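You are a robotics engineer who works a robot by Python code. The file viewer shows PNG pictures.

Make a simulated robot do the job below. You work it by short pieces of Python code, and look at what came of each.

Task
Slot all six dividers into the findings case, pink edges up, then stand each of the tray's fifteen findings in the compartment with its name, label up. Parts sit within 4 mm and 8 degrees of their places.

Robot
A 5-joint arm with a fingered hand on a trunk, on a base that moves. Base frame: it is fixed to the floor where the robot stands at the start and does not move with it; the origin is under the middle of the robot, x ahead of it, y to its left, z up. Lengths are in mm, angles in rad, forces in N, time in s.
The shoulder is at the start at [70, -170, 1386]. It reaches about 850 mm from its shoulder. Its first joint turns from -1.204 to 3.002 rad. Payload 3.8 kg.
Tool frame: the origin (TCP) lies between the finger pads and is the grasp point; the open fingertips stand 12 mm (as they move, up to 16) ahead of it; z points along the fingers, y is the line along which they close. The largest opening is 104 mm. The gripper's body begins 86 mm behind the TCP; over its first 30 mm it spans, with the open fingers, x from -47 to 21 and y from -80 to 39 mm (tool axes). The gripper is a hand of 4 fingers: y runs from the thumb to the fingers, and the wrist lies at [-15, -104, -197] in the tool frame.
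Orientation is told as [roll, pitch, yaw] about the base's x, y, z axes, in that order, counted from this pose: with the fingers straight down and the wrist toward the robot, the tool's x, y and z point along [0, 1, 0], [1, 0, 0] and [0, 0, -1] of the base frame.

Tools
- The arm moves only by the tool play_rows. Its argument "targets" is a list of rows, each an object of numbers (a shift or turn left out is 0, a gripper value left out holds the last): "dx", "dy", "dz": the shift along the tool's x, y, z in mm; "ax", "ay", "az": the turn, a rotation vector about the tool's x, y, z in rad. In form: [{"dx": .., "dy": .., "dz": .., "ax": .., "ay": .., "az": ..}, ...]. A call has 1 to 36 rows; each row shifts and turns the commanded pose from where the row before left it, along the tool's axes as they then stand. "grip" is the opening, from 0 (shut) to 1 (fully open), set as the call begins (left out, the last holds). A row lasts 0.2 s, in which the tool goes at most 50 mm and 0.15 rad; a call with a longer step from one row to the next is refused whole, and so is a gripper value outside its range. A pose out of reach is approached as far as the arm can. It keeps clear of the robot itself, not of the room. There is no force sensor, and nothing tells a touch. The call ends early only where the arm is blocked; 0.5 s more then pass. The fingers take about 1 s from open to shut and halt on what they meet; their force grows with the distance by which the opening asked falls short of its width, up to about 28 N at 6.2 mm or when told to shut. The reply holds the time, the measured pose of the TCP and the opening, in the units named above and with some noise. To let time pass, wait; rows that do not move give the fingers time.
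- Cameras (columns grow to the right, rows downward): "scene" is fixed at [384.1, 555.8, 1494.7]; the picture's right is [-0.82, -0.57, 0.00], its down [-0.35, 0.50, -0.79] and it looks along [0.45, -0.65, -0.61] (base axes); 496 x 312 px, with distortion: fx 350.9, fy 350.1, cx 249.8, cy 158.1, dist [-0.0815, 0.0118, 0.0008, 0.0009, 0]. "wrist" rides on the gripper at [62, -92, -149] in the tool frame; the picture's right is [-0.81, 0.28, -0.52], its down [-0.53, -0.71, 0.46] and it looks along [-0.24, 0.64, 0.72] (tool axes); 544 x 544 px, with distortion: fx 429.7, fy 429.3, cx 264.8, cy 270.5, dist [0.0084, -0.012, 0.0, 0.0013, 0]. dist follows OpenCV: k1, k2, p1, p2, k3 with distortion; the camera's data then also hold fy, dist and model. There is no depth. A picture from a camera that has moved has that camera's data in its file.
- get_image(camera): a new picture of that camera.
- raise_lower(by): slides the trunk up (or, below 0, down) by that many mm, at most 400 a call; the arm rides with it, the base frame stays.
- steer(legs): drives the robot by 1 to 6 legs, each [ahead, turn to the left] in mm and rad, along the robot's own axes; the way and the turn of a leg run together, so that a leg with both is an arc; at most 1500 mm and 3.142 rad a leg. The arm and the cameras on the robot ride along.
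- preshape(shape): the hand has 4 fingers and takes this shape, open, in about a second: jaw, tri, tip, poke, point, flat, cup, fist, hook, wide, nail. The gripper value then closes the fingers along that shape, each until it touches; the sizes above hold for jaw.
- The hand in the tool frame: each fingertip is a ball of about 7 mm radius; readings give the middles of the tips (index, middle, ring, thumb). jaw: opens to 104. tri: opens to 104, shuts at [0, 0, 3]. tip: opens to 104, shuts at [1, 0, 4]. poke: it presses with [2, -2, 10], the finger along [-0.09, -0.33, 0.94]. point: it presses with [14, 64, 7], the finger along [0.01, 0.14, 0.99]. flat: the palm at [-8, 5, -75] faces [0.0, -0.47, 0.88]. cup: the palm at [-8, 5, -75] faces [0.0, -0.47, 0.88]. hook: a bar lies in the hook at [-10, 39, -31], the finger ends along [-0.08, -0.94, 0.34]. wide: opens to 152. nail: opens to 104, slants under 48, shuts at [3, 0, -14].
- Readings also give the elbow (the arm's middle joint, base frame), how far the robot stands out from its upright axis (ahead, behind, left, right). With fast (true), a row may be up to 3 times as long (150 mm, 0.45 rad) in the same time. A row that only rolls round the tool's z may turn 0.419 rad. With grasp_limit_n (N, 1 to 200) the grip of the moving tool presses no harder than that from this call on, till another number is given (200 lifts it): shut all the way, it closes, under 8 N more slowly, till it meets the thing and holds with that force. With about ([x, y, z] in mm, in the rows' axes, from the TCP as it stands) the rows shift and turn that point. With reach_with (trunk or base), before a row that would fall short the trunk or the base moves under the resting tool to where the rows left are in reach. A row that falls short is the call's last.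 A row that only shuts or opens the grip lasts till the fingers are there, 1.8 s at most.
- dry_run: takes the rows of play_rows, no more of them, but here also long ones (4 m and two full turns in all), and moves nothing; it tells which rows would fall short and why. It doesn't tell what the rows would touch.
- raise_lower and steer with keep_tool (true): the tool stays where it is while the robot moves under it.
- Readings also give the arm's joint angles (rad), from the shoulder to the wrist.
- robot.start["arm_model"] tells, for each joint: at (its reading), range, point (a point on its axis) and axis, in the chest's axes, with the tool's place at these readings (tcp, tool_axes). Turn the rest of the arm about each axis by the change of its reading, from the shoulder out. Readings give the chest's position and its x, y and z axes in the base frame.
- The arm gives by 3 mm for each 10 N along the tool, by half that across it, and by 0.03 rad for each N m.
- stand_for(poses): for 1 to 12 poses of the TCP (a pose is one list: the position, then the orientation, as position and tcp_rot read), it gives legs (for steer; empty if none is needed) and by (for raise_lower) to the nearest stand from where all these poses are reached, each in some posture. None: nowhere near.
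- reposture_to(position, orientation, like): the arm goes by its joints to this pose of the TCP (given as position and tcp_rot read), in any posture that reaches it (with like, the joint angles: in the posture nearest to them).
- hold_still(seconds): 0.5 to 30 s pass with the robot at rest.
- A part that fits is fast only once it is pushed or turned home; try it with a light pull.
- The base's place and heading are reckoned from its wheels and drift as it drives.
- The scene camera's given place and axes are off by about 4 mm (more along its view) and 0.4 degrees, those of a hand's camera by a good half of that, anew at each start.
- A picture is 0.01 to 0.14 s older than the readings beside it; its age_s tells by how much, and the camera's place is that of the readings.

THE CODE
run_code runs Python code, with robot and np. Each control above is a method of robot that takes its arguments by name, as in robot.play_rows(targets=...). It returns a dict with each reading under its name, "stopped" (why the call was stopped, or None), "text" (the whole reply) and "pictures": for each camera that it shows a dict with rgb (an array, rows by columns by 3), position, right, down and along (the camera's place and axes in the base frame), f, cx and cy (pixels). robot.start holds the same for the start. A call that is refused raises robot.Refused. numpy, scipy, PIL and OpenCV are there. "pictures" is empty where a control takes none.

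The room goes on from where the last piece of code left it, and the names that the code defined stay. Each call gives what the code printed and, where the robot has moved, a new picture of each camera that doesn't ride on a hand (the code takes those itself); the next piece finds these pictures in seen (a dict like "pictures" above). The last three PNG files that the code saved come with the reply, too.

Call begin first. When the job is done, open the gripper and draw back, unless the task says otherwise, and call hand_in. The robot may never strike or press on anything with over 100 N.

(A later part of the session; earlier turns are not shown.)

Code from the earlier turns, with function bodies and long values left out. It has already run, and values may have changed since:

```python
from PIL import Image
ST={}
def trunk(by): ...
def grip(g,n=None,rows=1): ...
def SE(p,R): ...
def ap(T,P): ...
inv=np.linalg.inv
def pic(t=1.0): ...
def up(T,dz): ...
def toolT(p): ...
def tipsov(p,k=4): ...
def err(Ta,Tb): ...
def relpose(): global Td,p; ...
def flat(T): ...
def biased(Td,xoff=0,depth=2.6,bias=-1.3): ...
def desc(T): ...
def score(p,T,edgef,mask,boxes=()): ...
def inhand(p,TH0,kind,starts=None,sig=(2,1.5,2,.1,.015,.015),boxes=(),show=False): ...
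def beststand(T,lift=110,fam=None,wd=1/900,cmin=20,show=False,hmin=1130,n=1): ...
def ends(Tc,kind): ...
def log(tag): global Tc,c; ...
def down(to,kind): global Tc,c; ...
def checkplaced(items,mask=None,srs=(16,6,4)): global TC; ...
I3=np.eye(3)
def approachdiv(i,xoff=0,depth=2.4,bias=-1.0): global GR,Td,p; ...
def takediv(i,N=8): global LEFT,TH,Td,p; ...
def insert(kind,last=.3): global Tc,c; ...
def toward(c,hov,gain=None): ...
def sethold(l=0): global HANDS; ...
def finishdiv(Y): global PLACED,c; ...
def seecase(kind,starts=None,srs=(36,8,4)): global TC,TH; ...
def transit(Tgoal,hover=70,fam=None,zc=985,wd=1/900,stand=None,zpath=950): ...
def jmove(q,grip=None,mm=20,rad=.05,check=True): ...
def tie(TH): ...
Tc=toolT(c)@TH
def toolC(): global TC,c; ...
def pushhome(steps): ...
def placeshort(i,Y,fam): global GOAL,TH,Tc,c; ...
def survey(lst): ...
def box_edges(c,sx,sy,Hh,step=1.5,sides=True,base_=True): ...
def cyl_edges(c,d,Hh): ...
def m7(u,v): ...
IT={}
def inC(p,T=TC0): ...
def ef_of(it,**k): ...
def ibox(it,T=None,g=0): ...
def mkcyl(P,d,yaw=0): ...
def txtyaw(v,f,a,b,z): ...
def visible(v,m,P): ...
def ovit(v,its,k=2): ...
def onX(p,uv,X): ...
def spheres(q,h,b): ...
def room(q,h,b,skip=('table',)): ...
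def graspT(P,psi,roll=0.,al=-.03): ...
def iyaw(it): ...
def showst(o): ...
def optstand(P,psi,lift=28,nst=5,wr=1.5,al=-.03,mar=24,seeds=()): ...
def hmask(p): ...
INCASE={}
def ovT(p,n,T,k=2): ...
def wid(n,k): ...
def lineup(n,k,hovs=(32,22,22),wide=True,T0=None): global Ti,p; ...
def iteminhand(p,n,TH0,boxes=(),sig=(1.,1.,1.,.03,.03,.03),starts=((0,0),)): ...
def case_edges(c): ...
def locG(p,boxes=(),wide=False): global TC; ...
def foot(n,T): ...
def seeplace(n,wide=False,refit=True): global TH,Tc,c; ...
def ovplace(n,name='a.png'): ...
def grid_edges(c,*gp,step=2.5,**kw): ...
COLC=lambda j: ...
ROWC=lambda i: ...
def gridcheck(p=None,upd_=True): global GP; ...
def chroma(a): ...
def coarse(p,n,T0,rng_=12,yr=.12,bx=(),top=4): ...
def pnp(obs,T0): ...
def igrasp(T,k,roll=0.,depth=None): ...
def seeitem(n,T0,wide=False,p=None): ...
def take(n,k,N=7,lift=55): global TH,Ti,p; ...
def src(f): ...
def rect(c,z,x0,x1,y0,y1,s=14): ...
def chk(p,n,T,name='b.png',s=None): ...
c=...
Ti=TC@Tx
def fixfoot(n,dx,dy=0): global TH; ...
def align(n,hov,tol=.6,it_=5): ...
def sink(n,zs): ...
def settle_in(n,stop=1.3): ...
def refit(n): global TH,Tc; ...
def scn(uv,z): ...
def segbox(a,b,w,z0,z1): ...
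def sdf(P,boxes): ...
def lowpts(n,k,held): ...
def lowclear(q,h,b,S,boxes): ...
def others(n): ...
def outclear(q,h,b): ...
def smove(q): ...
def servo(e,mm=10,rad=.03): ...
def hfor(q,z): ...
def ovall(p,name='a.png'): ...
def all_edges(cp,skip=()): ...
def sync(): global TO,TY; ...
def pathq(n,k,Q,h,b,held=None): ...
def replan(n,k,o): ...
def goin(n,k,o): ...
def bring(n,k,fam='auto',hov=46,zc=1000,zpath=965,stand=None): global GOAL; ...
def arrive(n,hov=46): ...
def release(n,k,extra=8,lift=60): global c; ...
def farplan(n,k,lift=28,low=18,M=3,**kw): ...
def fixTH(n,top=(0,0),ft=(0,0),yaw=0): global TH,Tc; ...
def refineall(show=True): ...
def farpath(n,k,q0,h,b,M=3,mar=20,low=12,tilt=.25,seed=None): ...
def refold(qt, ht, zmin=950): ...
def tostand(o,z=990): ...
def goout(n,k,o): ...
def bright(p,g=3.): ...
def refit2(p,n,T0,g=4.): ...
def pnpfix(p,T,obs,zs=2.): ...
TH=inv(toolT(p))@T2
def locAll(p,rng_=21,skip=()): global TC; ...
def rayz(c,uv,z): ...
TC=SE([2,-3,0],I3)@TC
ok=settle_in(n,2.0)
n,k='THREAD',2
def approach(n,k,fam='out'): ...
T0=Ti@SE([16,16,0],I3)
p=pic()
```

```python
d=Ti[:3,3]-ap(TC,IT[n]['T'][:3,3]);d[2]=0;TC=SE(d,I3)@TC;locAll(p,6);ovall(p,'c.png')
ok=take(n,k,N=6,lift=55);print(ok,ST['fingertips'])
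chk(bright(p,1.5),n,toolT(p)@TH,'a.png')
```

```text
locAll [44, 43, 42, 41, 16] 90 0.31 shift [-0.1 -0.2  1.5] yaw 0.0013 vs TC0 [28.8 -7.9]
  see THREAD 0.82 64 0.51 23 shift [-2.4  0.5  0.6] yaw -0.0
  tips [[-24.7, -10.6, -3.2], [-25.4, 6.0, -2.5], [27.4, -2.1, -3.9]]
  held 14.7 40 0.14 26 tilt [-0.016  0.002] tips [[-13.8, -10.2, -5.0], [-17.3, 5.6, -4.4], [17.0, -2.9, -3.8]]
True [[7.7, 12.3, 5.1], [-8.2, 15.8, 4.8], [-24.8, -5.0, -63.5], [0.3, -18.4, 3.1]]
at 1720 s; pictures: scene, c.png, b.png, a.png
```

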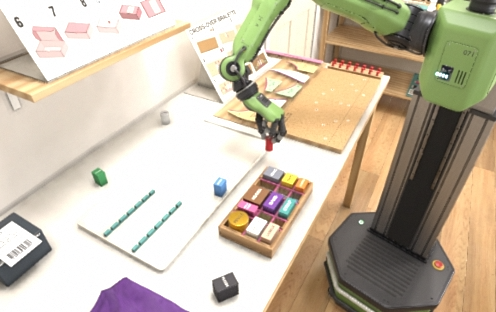

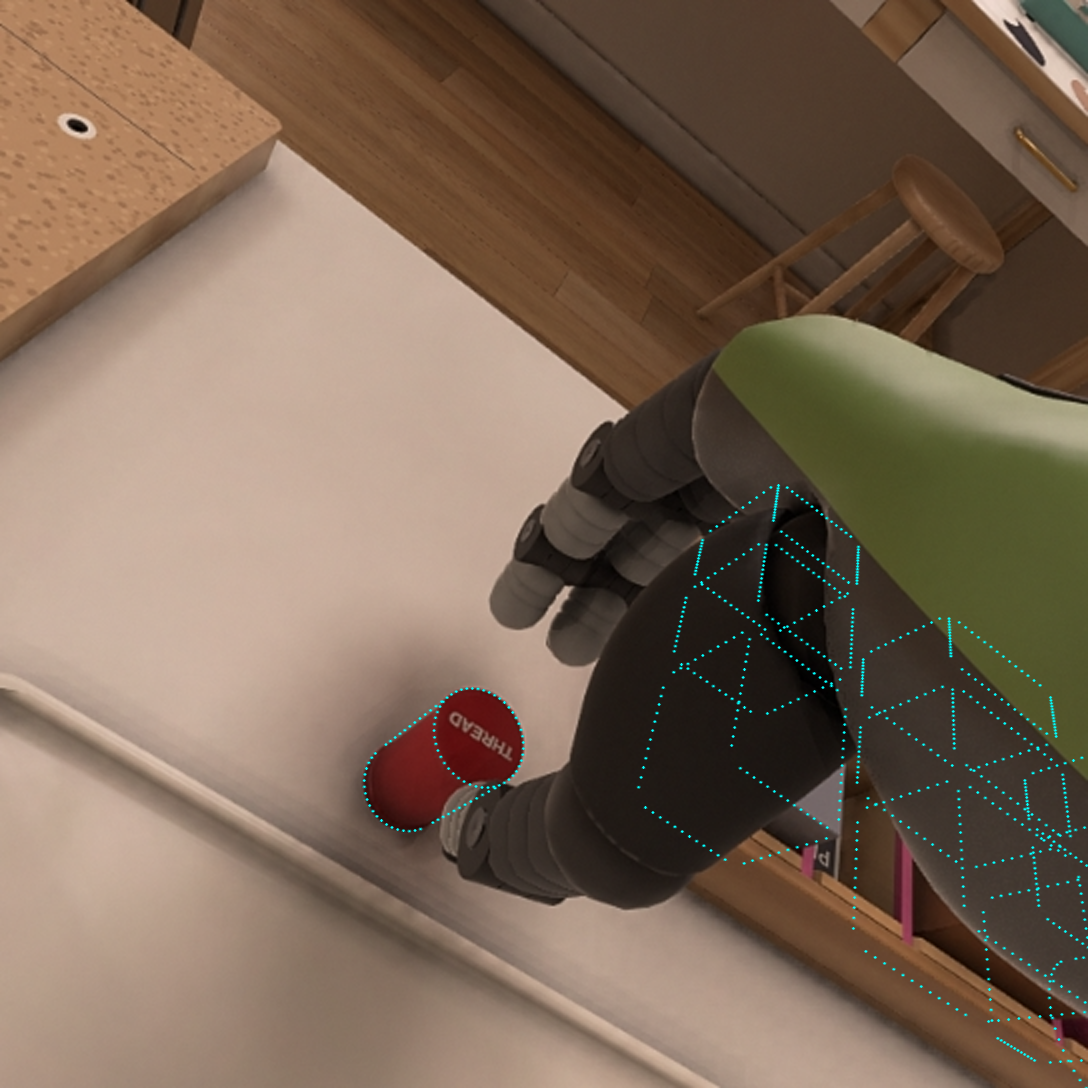

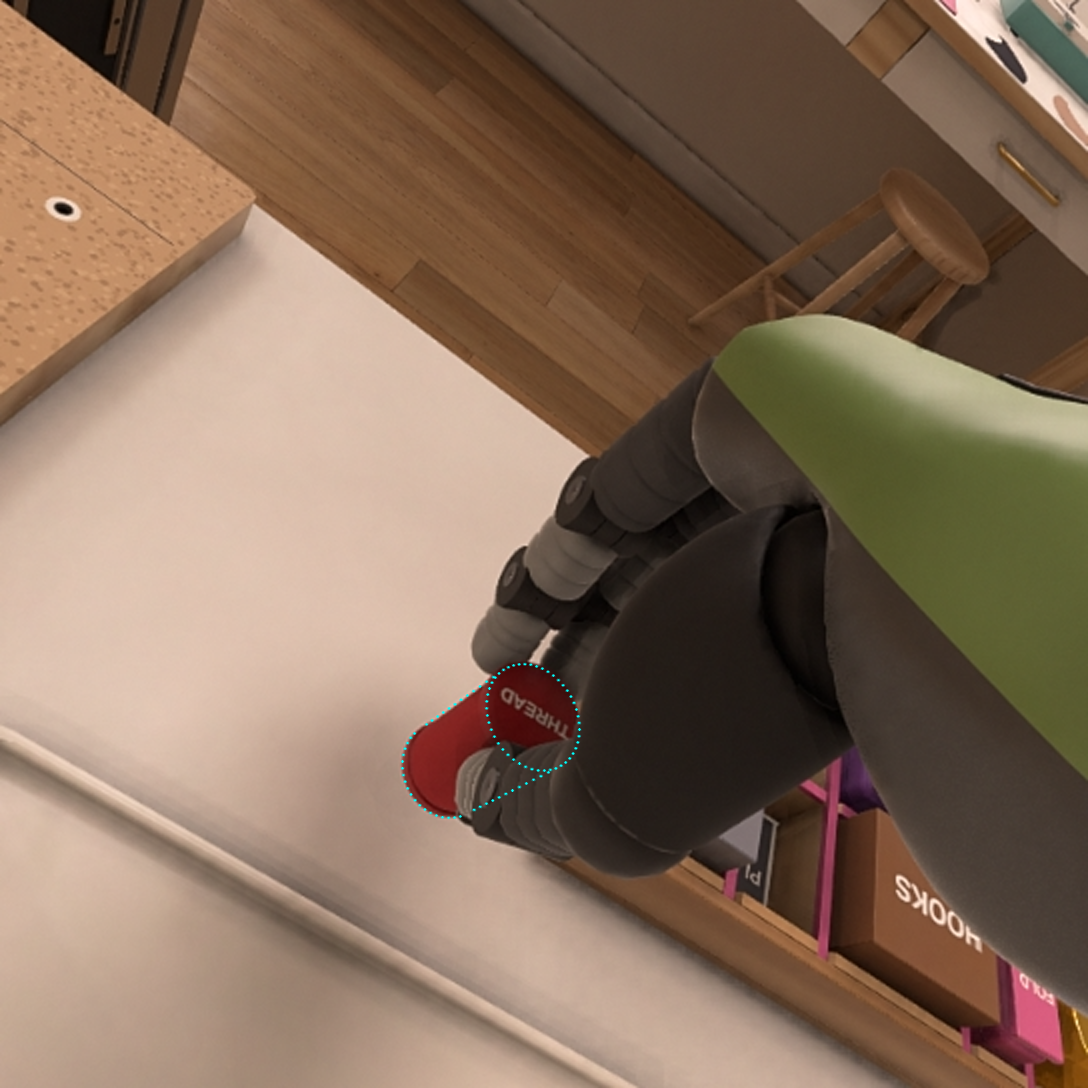

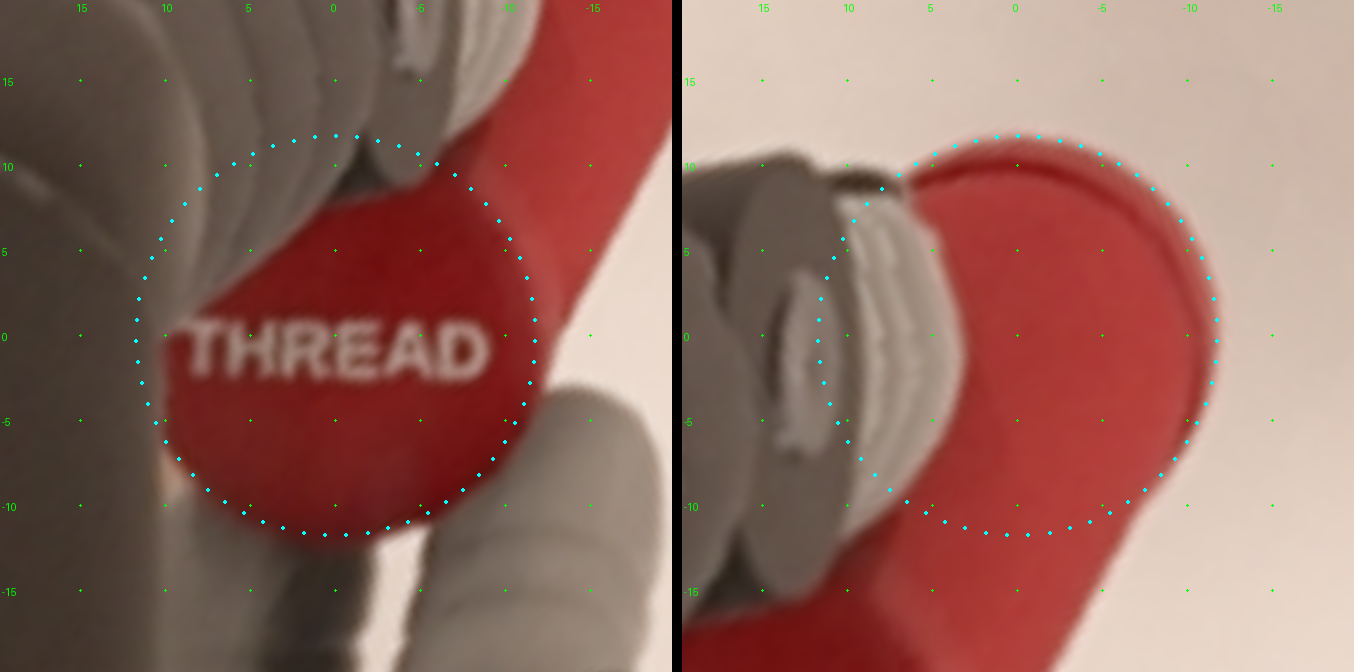

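```python
fixTH(n,(-.5,-.3),(0,0),-.015)
bring(n,k);chk(bright(c,1.5),n,Tc,'b.png');print(ST['fingertips'])
```

```text
stand [ 370.26  -449.877    1.664] [  -0.801    2.271    1.52     1.03     0.986 1114.253] (450, -350, 90) [  0.27  66.86 145.42]
nav [[0.0, 0.57], [119.68, 0.0], [0.0, -0.31]] err [ 0.84  -0.323 -0.001]
  locAll [240, 142, 139, 131, 130] 424 0.23 shift [0.3 1.5 0.7] yaw -0.0075 vs TC0 [29.1 -6.4]
  case 420 0.24 239 [-0.   0.   0.6]  err [-1.54  -2.705 62.191 -0.004  0.002  0.017] foot [1.6 2.9]
  case 422 0.24 221 [ 1.  -0.7 -0.3]  err [ 0.456  0.026 46.198 -0.004 -0.001 -0.001] foot [0.5 0.1]
  aligned True opening 16.4
  refit would give [ 0.186  0.443 -0.044 -0.008 -0.009  0.   ] 19
[[7.7, 12.3, 5.1], [-9.3, 15.6, 3.5], [-25.0, -5.2, -62.5], [0.3, -18.4, 3.1]]
at 1735 s; pictures: scene, a.png, b.png
```

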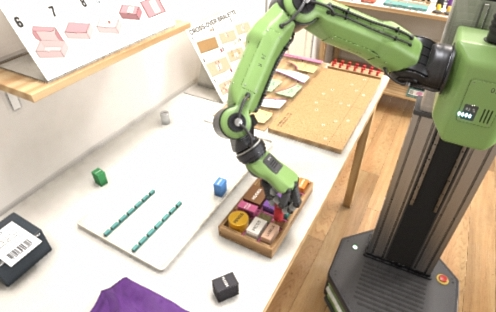

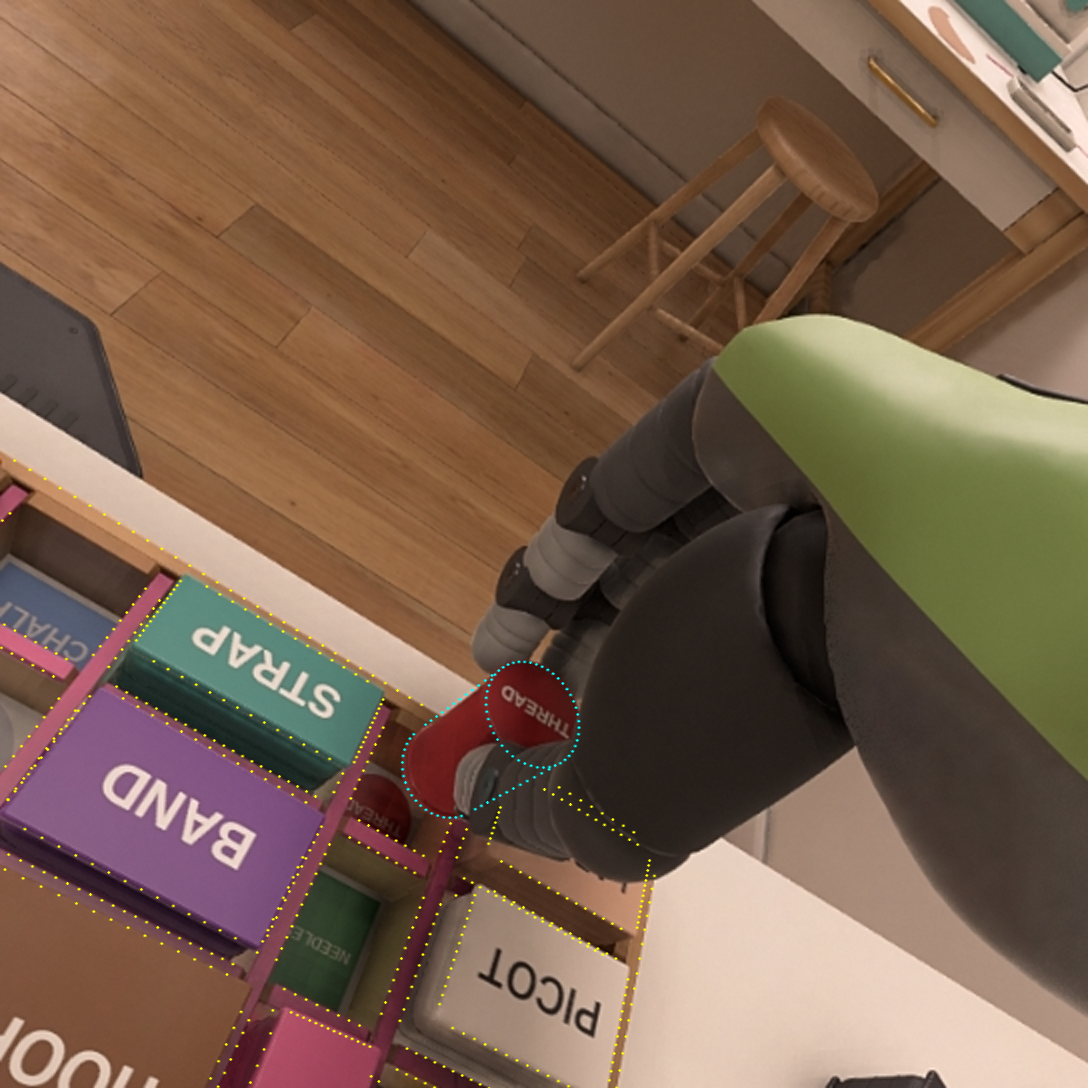

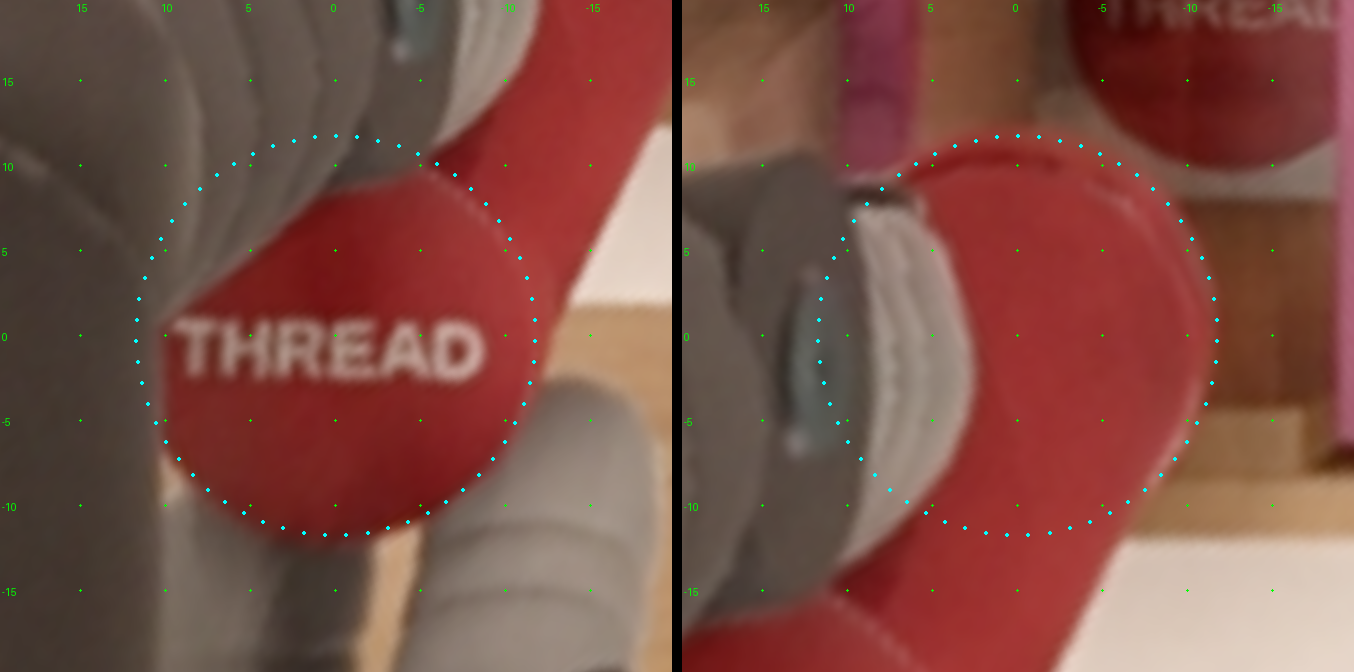

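```python
fixTH(n,(-.4,0),(.5,0));align(n,44)
ok=settle_in(n,2.0);print(ok)
if ok: release(n,k,extra=5);chk(bright(c,1.5),n,IT[n]['T'],'c.png')
```

```text
case 413 0.26 219 [-0.1 -0.   0.4]  err [-0.168 -0.059 43.404  0.005  0.     0.   ] foot [0.2 0.1]
  case 419 0.27 220 [-0.  -0.   0.4]  err [-0.144 -0.035 43.401  0.005  0.     0.   ] foot [0.2 0.2]
  case 422 0.32 182 [-0.4  0.1  0. ]  err [ 0.263 -0.206 31.465  0.006 -0.001  0.   ] foot [0.3 0. ]
  case 425 0.36 162 [-0.7 -0.2 -0.4]  err [ 0.473 -0.104 23.007  0.004  0.002  0.001] foot [0.4 0. ]
  case 418 0.47 152 [0.4 1.1 0.4]  err [ 0.53  -0.171 18.327  0.004 -0.     0.001] foot [0.5 0. ]
  case 405 0.46 150 [ 0.6 -0.2 -0.8]  err [ 0.346  0.008  9.955  0.003 -0.     0.001] foot [0.3 0.1]
  case 406 0.51 140 [-0.7 -0.  -0. ]  err [ 0.254 -0.206  1.887  0.002 -0.     0.003] foot [0.3 0.1]
True
  placed THREAD case 400 0.22 item 59 0.48 free [-1.374  0.3    0.59   0.002  0.001  0.   ] seated [-1.664  0.446  0.006  0.     0.     0.   ]
at 1752 s; pictures: scene, a.png, b.png, c.png
```

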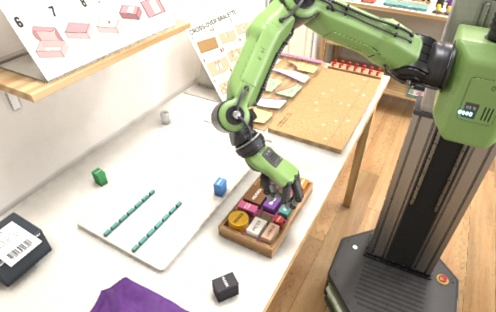

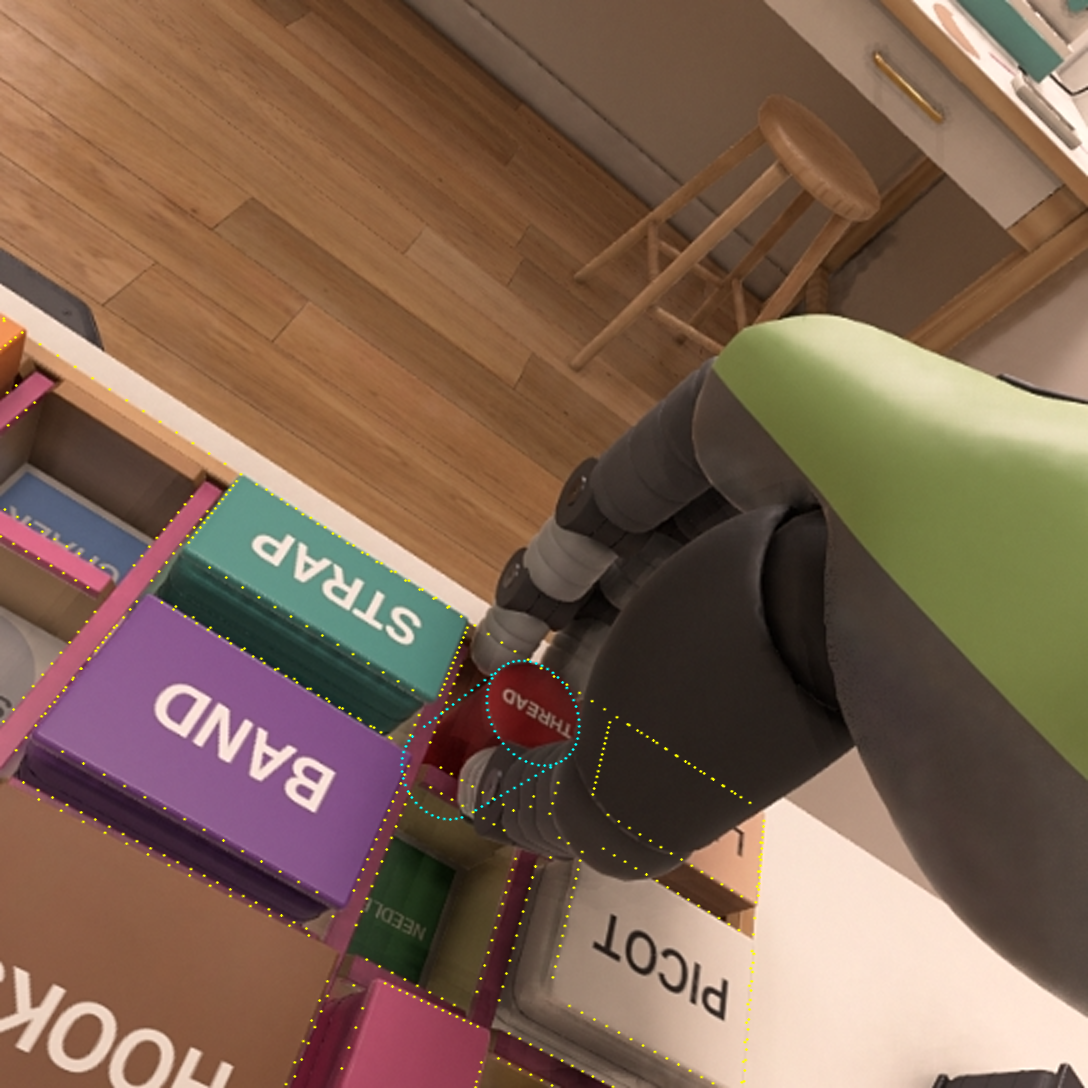

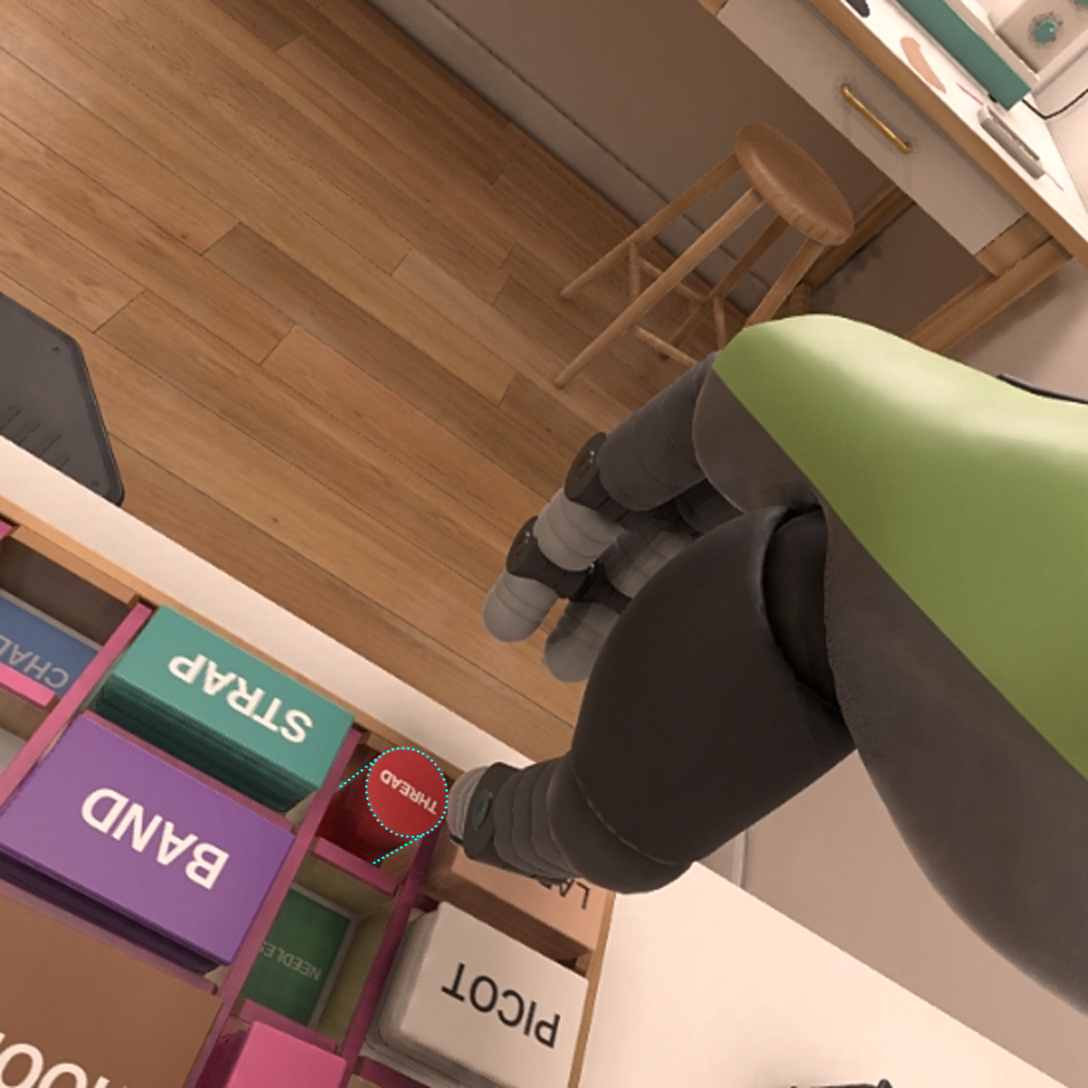

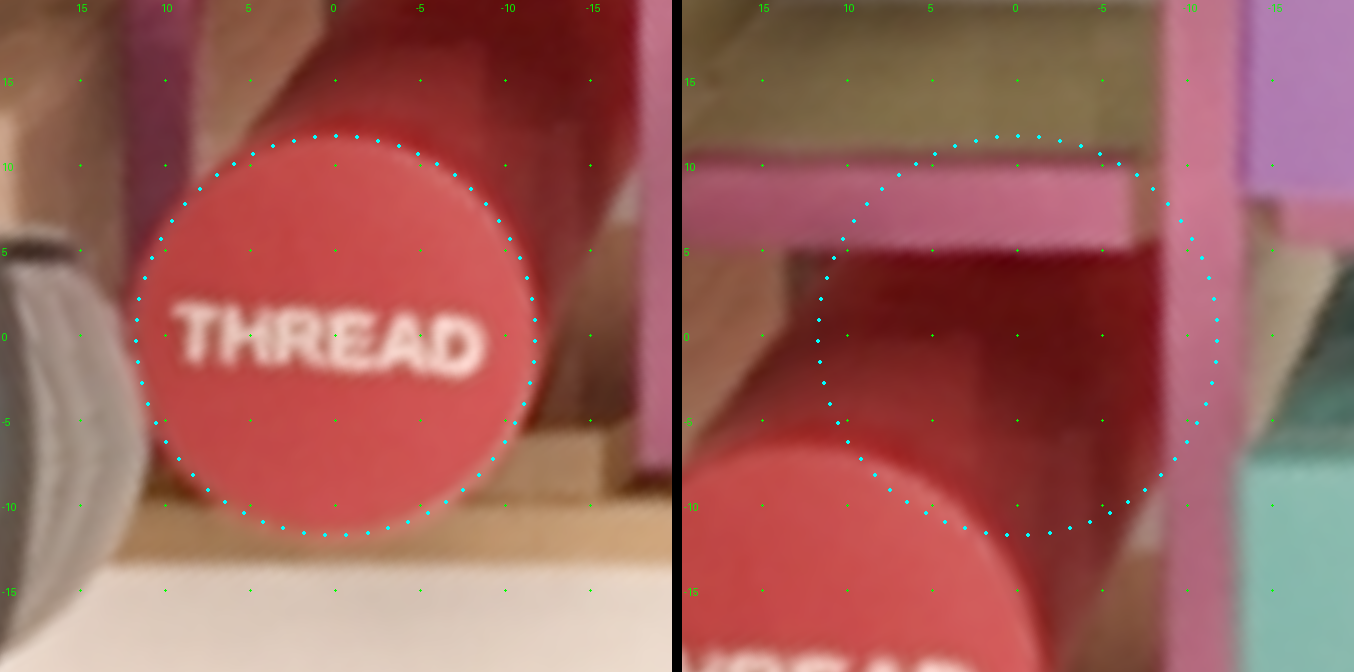

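```python
refineall(False)
def lineup(n,k,hovs=(32,22,22),wide=True,T0=None):
    global p,Ti
    def good(): 
        s_=score(p,Ti,ef_of(IT[n]),hmask(p))
        if s_<14:Image.fromarray(ovT(p,n,Ti)).save('a.png');raise RuntimeError('poor fit')
    p,Ti=seeitem(n,TC@IT[n]['T'] if T0 is None else T0,wide);good()
    for hov in hovs:
        e=err(up(igrasp(Ti,k),hov),toolT(p))
        if np.abs(e[:2]).max()<.7 and abs(e[2])<4 and np.abs(e[3:]).max()<.012 and hov==hovs[-1]:break
        servo(e);p,Ti=seeitem(n,Ti);good()
    print('  left',err(igrasp(Ti,k),toolT(p)))
    Image.fromarray(ovT(p,n,Ti)).save('a.png')
def approach(n,k,fam='out'):
    sync();T=igrasp(TC@IT[n]['T'],k);st=beststand(T,fam=fam,show=True,lift=105,wd=1/500)
    print('room',[round(room(st[1][:5],st[1][5]+dz,st[0])) for dz in(0,60,130)]);assert room(st[1][:5],st[1][5]+130,st[0])>45
    transit(T,hover=60,stand=st);grip((wid(n,k)+13)/102,rows=2);locAll(pic(),33);lineup(n,k);chk(p,n,Ti,'b.png')
n,k='CHALK',2
approach(n,k)
```

```text
stand [371.38  270.452   0.423] [  -0.892    1.463    1.927   -0.518    1.669 1316.023] (350, -450, -15) [  0.21  63.11 200.  ]
room [281, 246, 216]
nav [[0.0, -0.09], [721.05, 0.0], [0.0, -1.15]] err [ 3.62  -1.652 -0.001]
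  locAll [118, 90, 76, 67, 49] 205 0.27 shift [2.6 1.8 0.2] yaw 0.004 vs TC0 [32.6 -4.4]
  see CHALK 1.15 86 0.21 57 shift [ 0.2 -0.  -0.1] yaw -0.002
  see CHALK 1.03 77 0.16 51 shift [ 0.1 -0.2  0.4] yaw -0.005
  see CHALK 1.09 74 0.14 50 shift [-0.3 -0.3  0.9] yaw 0.001
  left [  0.139   0.094 -21.58   -0.008  -0.002  -0.004]
at 1779 s; pictures: scene, a.png, b.png
```

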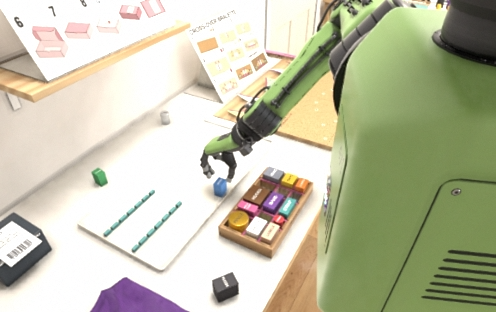

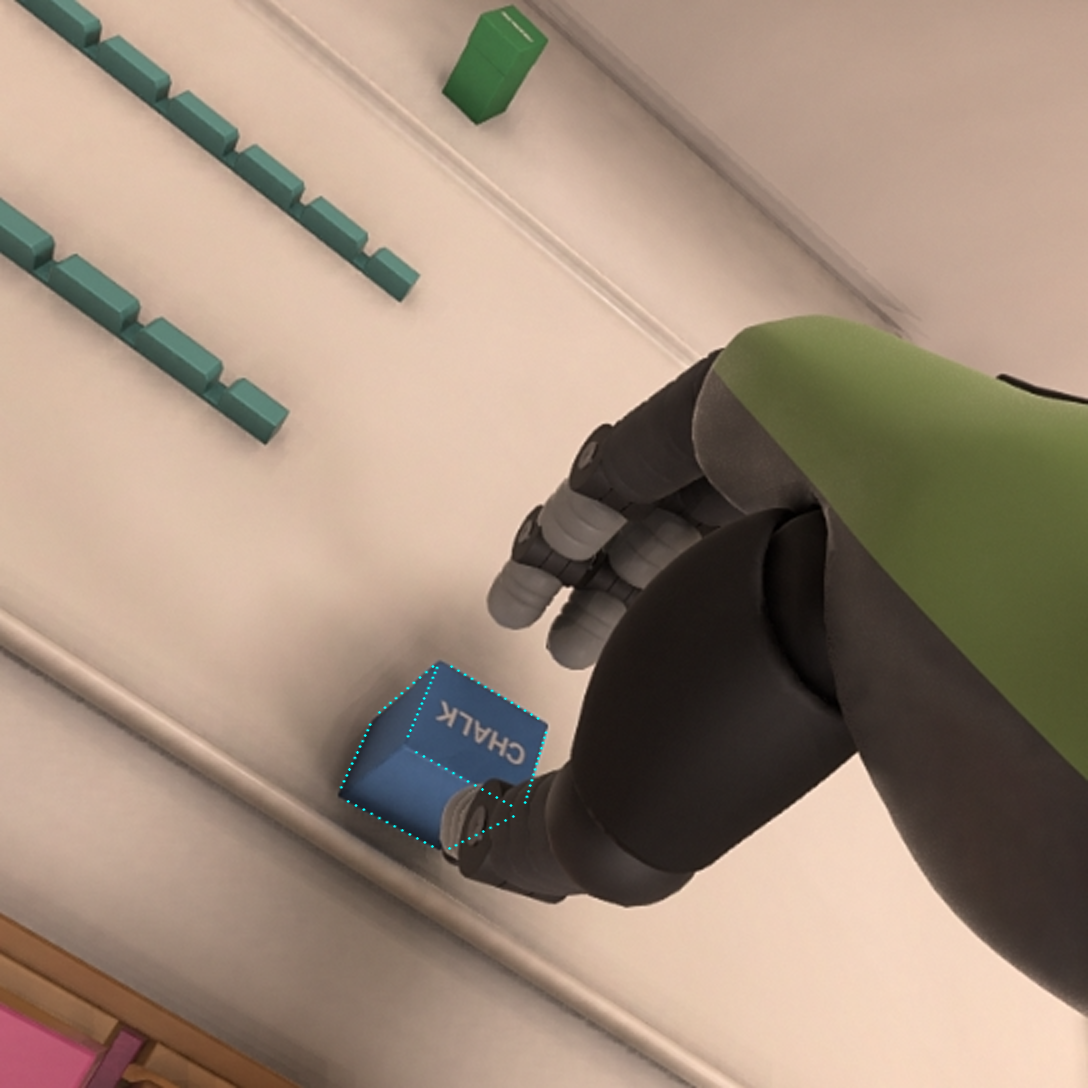

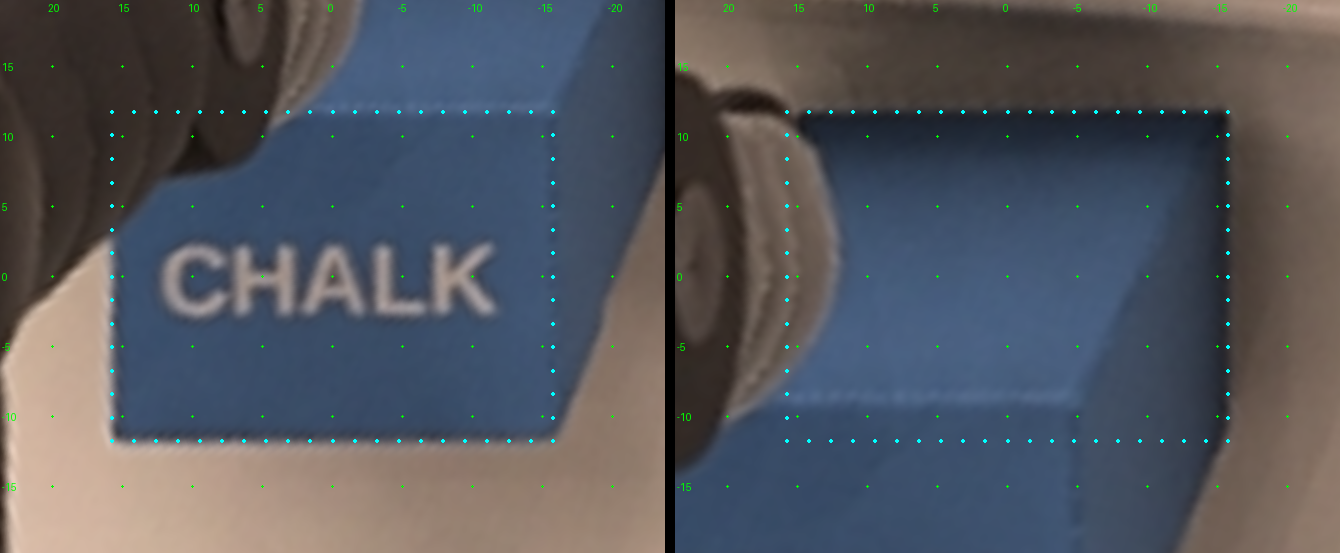

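```python
ok=take(n,k);print(ok)
chk(bright(p,1.5),n,toolT(p)@TH,'c.png')
def arrive(n,hov=46):
    locAll(pic(),33,skip=(n,))
    seeplace(n,wide=True,refit=False);sync();print('  aligned',align(n,hov),'opening',ST['opening'])
    T2,i2=iteminhand(c,n,TH,[ibox(IT[m]) for m in INCASE],sig=(.6,.6,.6,.02,.02,.02));print('  refit would give',err(toolT(c)@T2,Tc),round(i2['sc']))
    ovplace(n);chk(bright(c,1.5),n,Tc,'b.png')
if ok: bring(n,k)
```

```text
see CHALK 0.7 48 0.2 27 shift [-0.4 -0.7  0. ] yaw -0.003
  tips [[-26.2, -9.4, -5.6], [-24.6, 9.5, -5.4], [27.2, 0.3, -6.1]]
  held 18.6 41 0.15 25 tilt [0.004 0.004] tips [[-16.7, -7.8, -5.5], [-18.1, 10.5, -5.7], [17.6, -0.9, -5.2]]
True
stand [ 392.918 -328.677    1.335] [  -0.931    2.361    2.096    0.491    0.762 1198.91 ] (325, -225, 105) [  0.2   88.54 138.19]
nav [[0.0, 1.18], [-598.94, 0.0], [0.0, -0.27]] err [-10.018   1.177  -0.019]
  locAll [293, 283, 156, 155, 133] 600 0.29 shift [-3.8 -0.5  1.1] yaw -0.0134 vs TC0 [28.8 -4.9]
  case 591 0.3 288 [-0.  0.  1.]  err [ 5.275  0.179 58.632 -0.     0.005  0.023] foot [5.4 0.4]
  case 561 0.31 263 [-1.  -0.4  1.3]  err [-1.006 -0.059 45.839 -0.     0.004  0.005] foot [1.3 0.1]
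  case 567 0.3 261 [ 0.5 -0.3  1.6]  err [-0.566  0.08  46.253  0.004 -0.002 -0.004] foot [0.5 0.3]
  aligned True opening 18.3
  refit would give [ 0.006  0.766  0.12  -0.024 -0.01   0.008] 31
at 1810 s; pictures: scene, c.png, a.png, b.png
```

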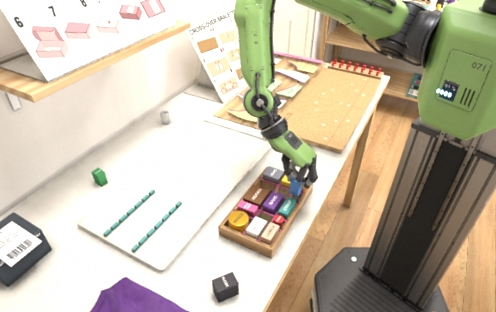

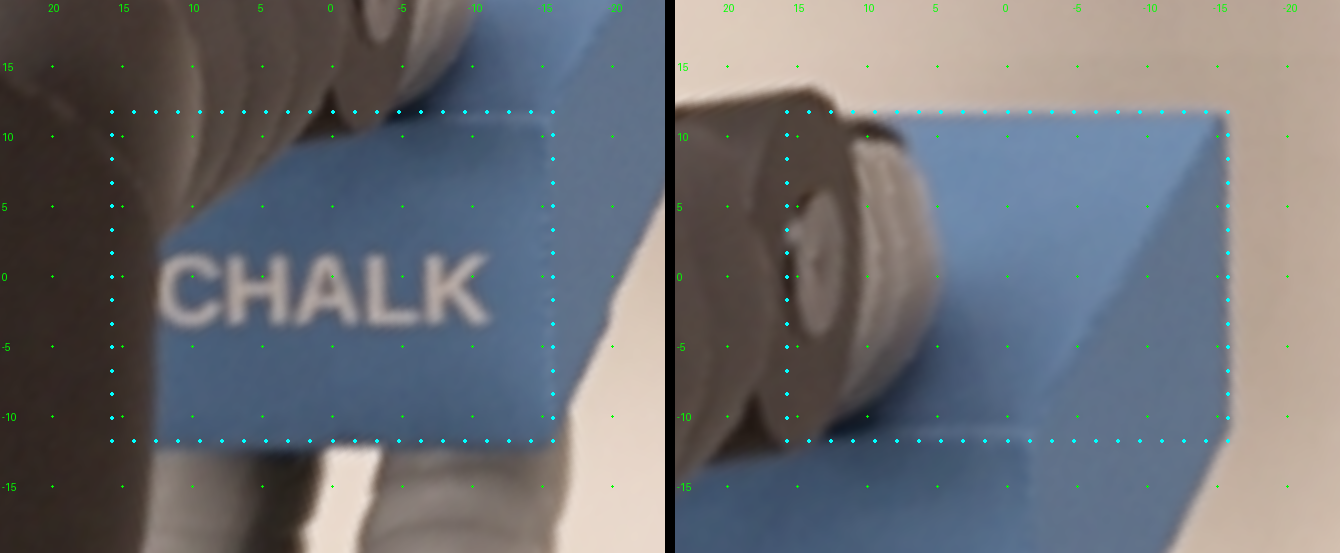

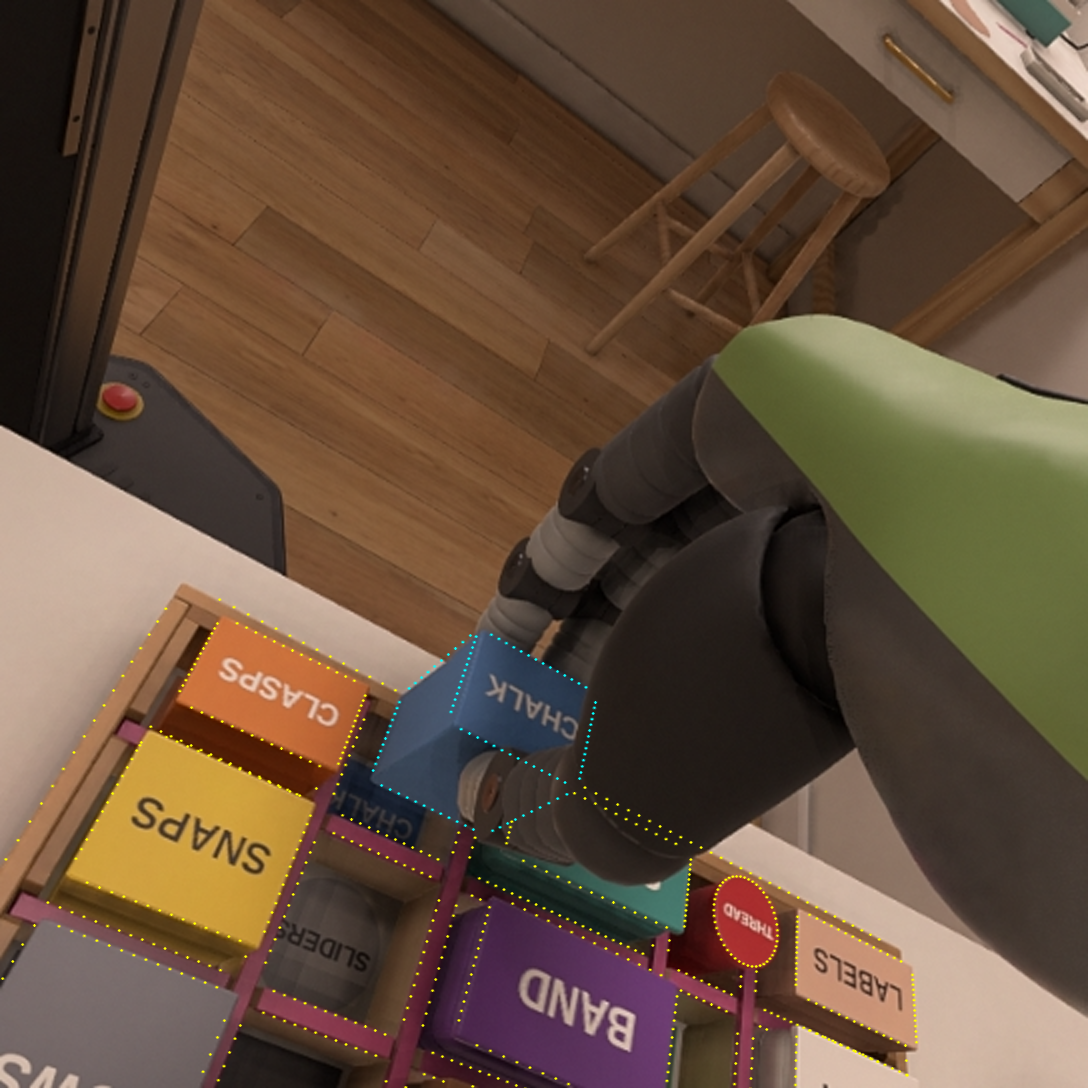

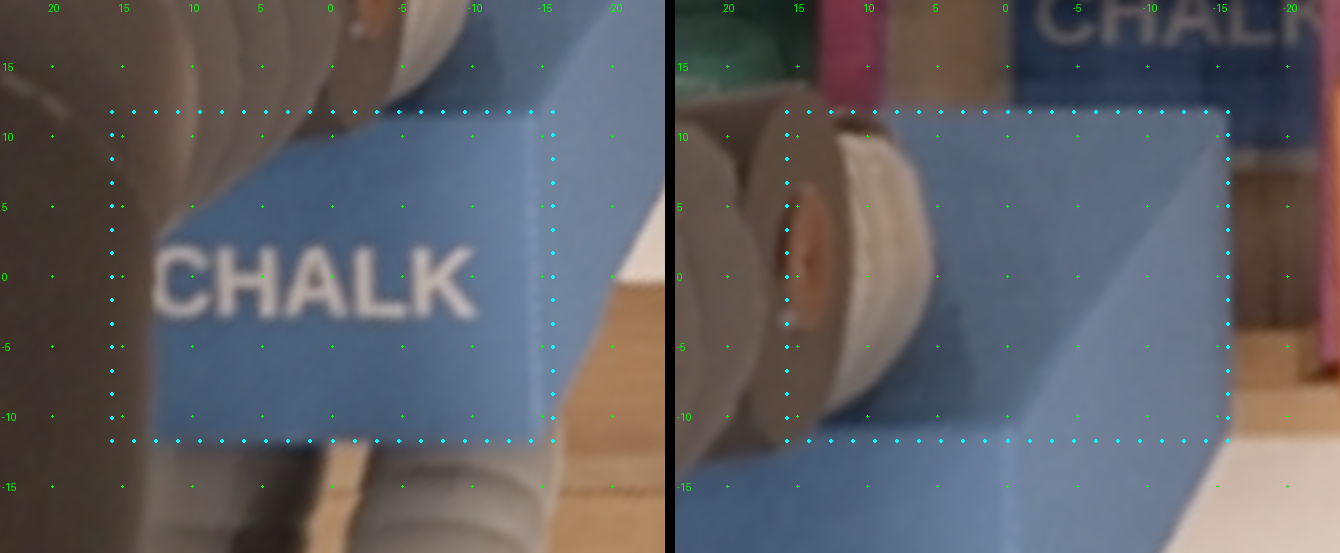

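```python
fixTH(n,(-.1,1.2),(.3,-.2));align(n,44);chk(bright(c,1.5),n,Tc,'c.png')
ok=settle_in(n,2.3);print(ok)
if ok: release(n,k,extra=6)
```

```text
case 567 0.31 261 [-0.7  1.   0.5]  err [ 0.992 -0.304 43.602 -0.002  0.005 -0.003] foot [0.9 0.4]
  case 565 0.29 264 [ 0.4 -1.   1.2]  err [ 0.13   0.277 44.168  0.001 -0.004  0.006] foot [0.4 0.4]
  case 566 0.3 264 [ 0.  -0.   1.2]  err [ 0.129  0.309 44.187  0.002 -0.004  0.006] foot [0.4 0.4]
  case 535 0.31 254 [ 0.3  0.7 -0.4]  err [ 0.534  0.042 31.658  0.001 -0.003  0.006] foot [0.8 0.1]
  case 533 0.32 245 [-0.6  0.2 -0. ]  err [ 0.425  0.506 22.381  0.002 -0.004  0.006] foot [0.7 0.6]
  case 511 0.3 244 [0.3 0.1 0.2]  err [ 0.882  0.159 19.479  0.002 -0.006  0.006] foot [1.2 0.3]
  case 485 0.33 211 [-0.5  0.1  0.5]  err [ 0.389  0.245  9.473  0.002 -0.003  0.006] foot [0.6 0.4]
  case 466 0.33 204 [ 0.8 -0.7  0.8]  err [ 0.127  0.85   2.396  0.002 -0.005  0.006] foot [0.4 1. ]
True
  placed CHALK case 543 0.3 item 56 0.26 free [ 0.05  -1.007  0.949  0.002  0.008  0.043] seated [-0.368 -0.755  0.023  0.     0.001  0.046]
at 1829 s; pictures: scene, c.png, a.png, b.png
```

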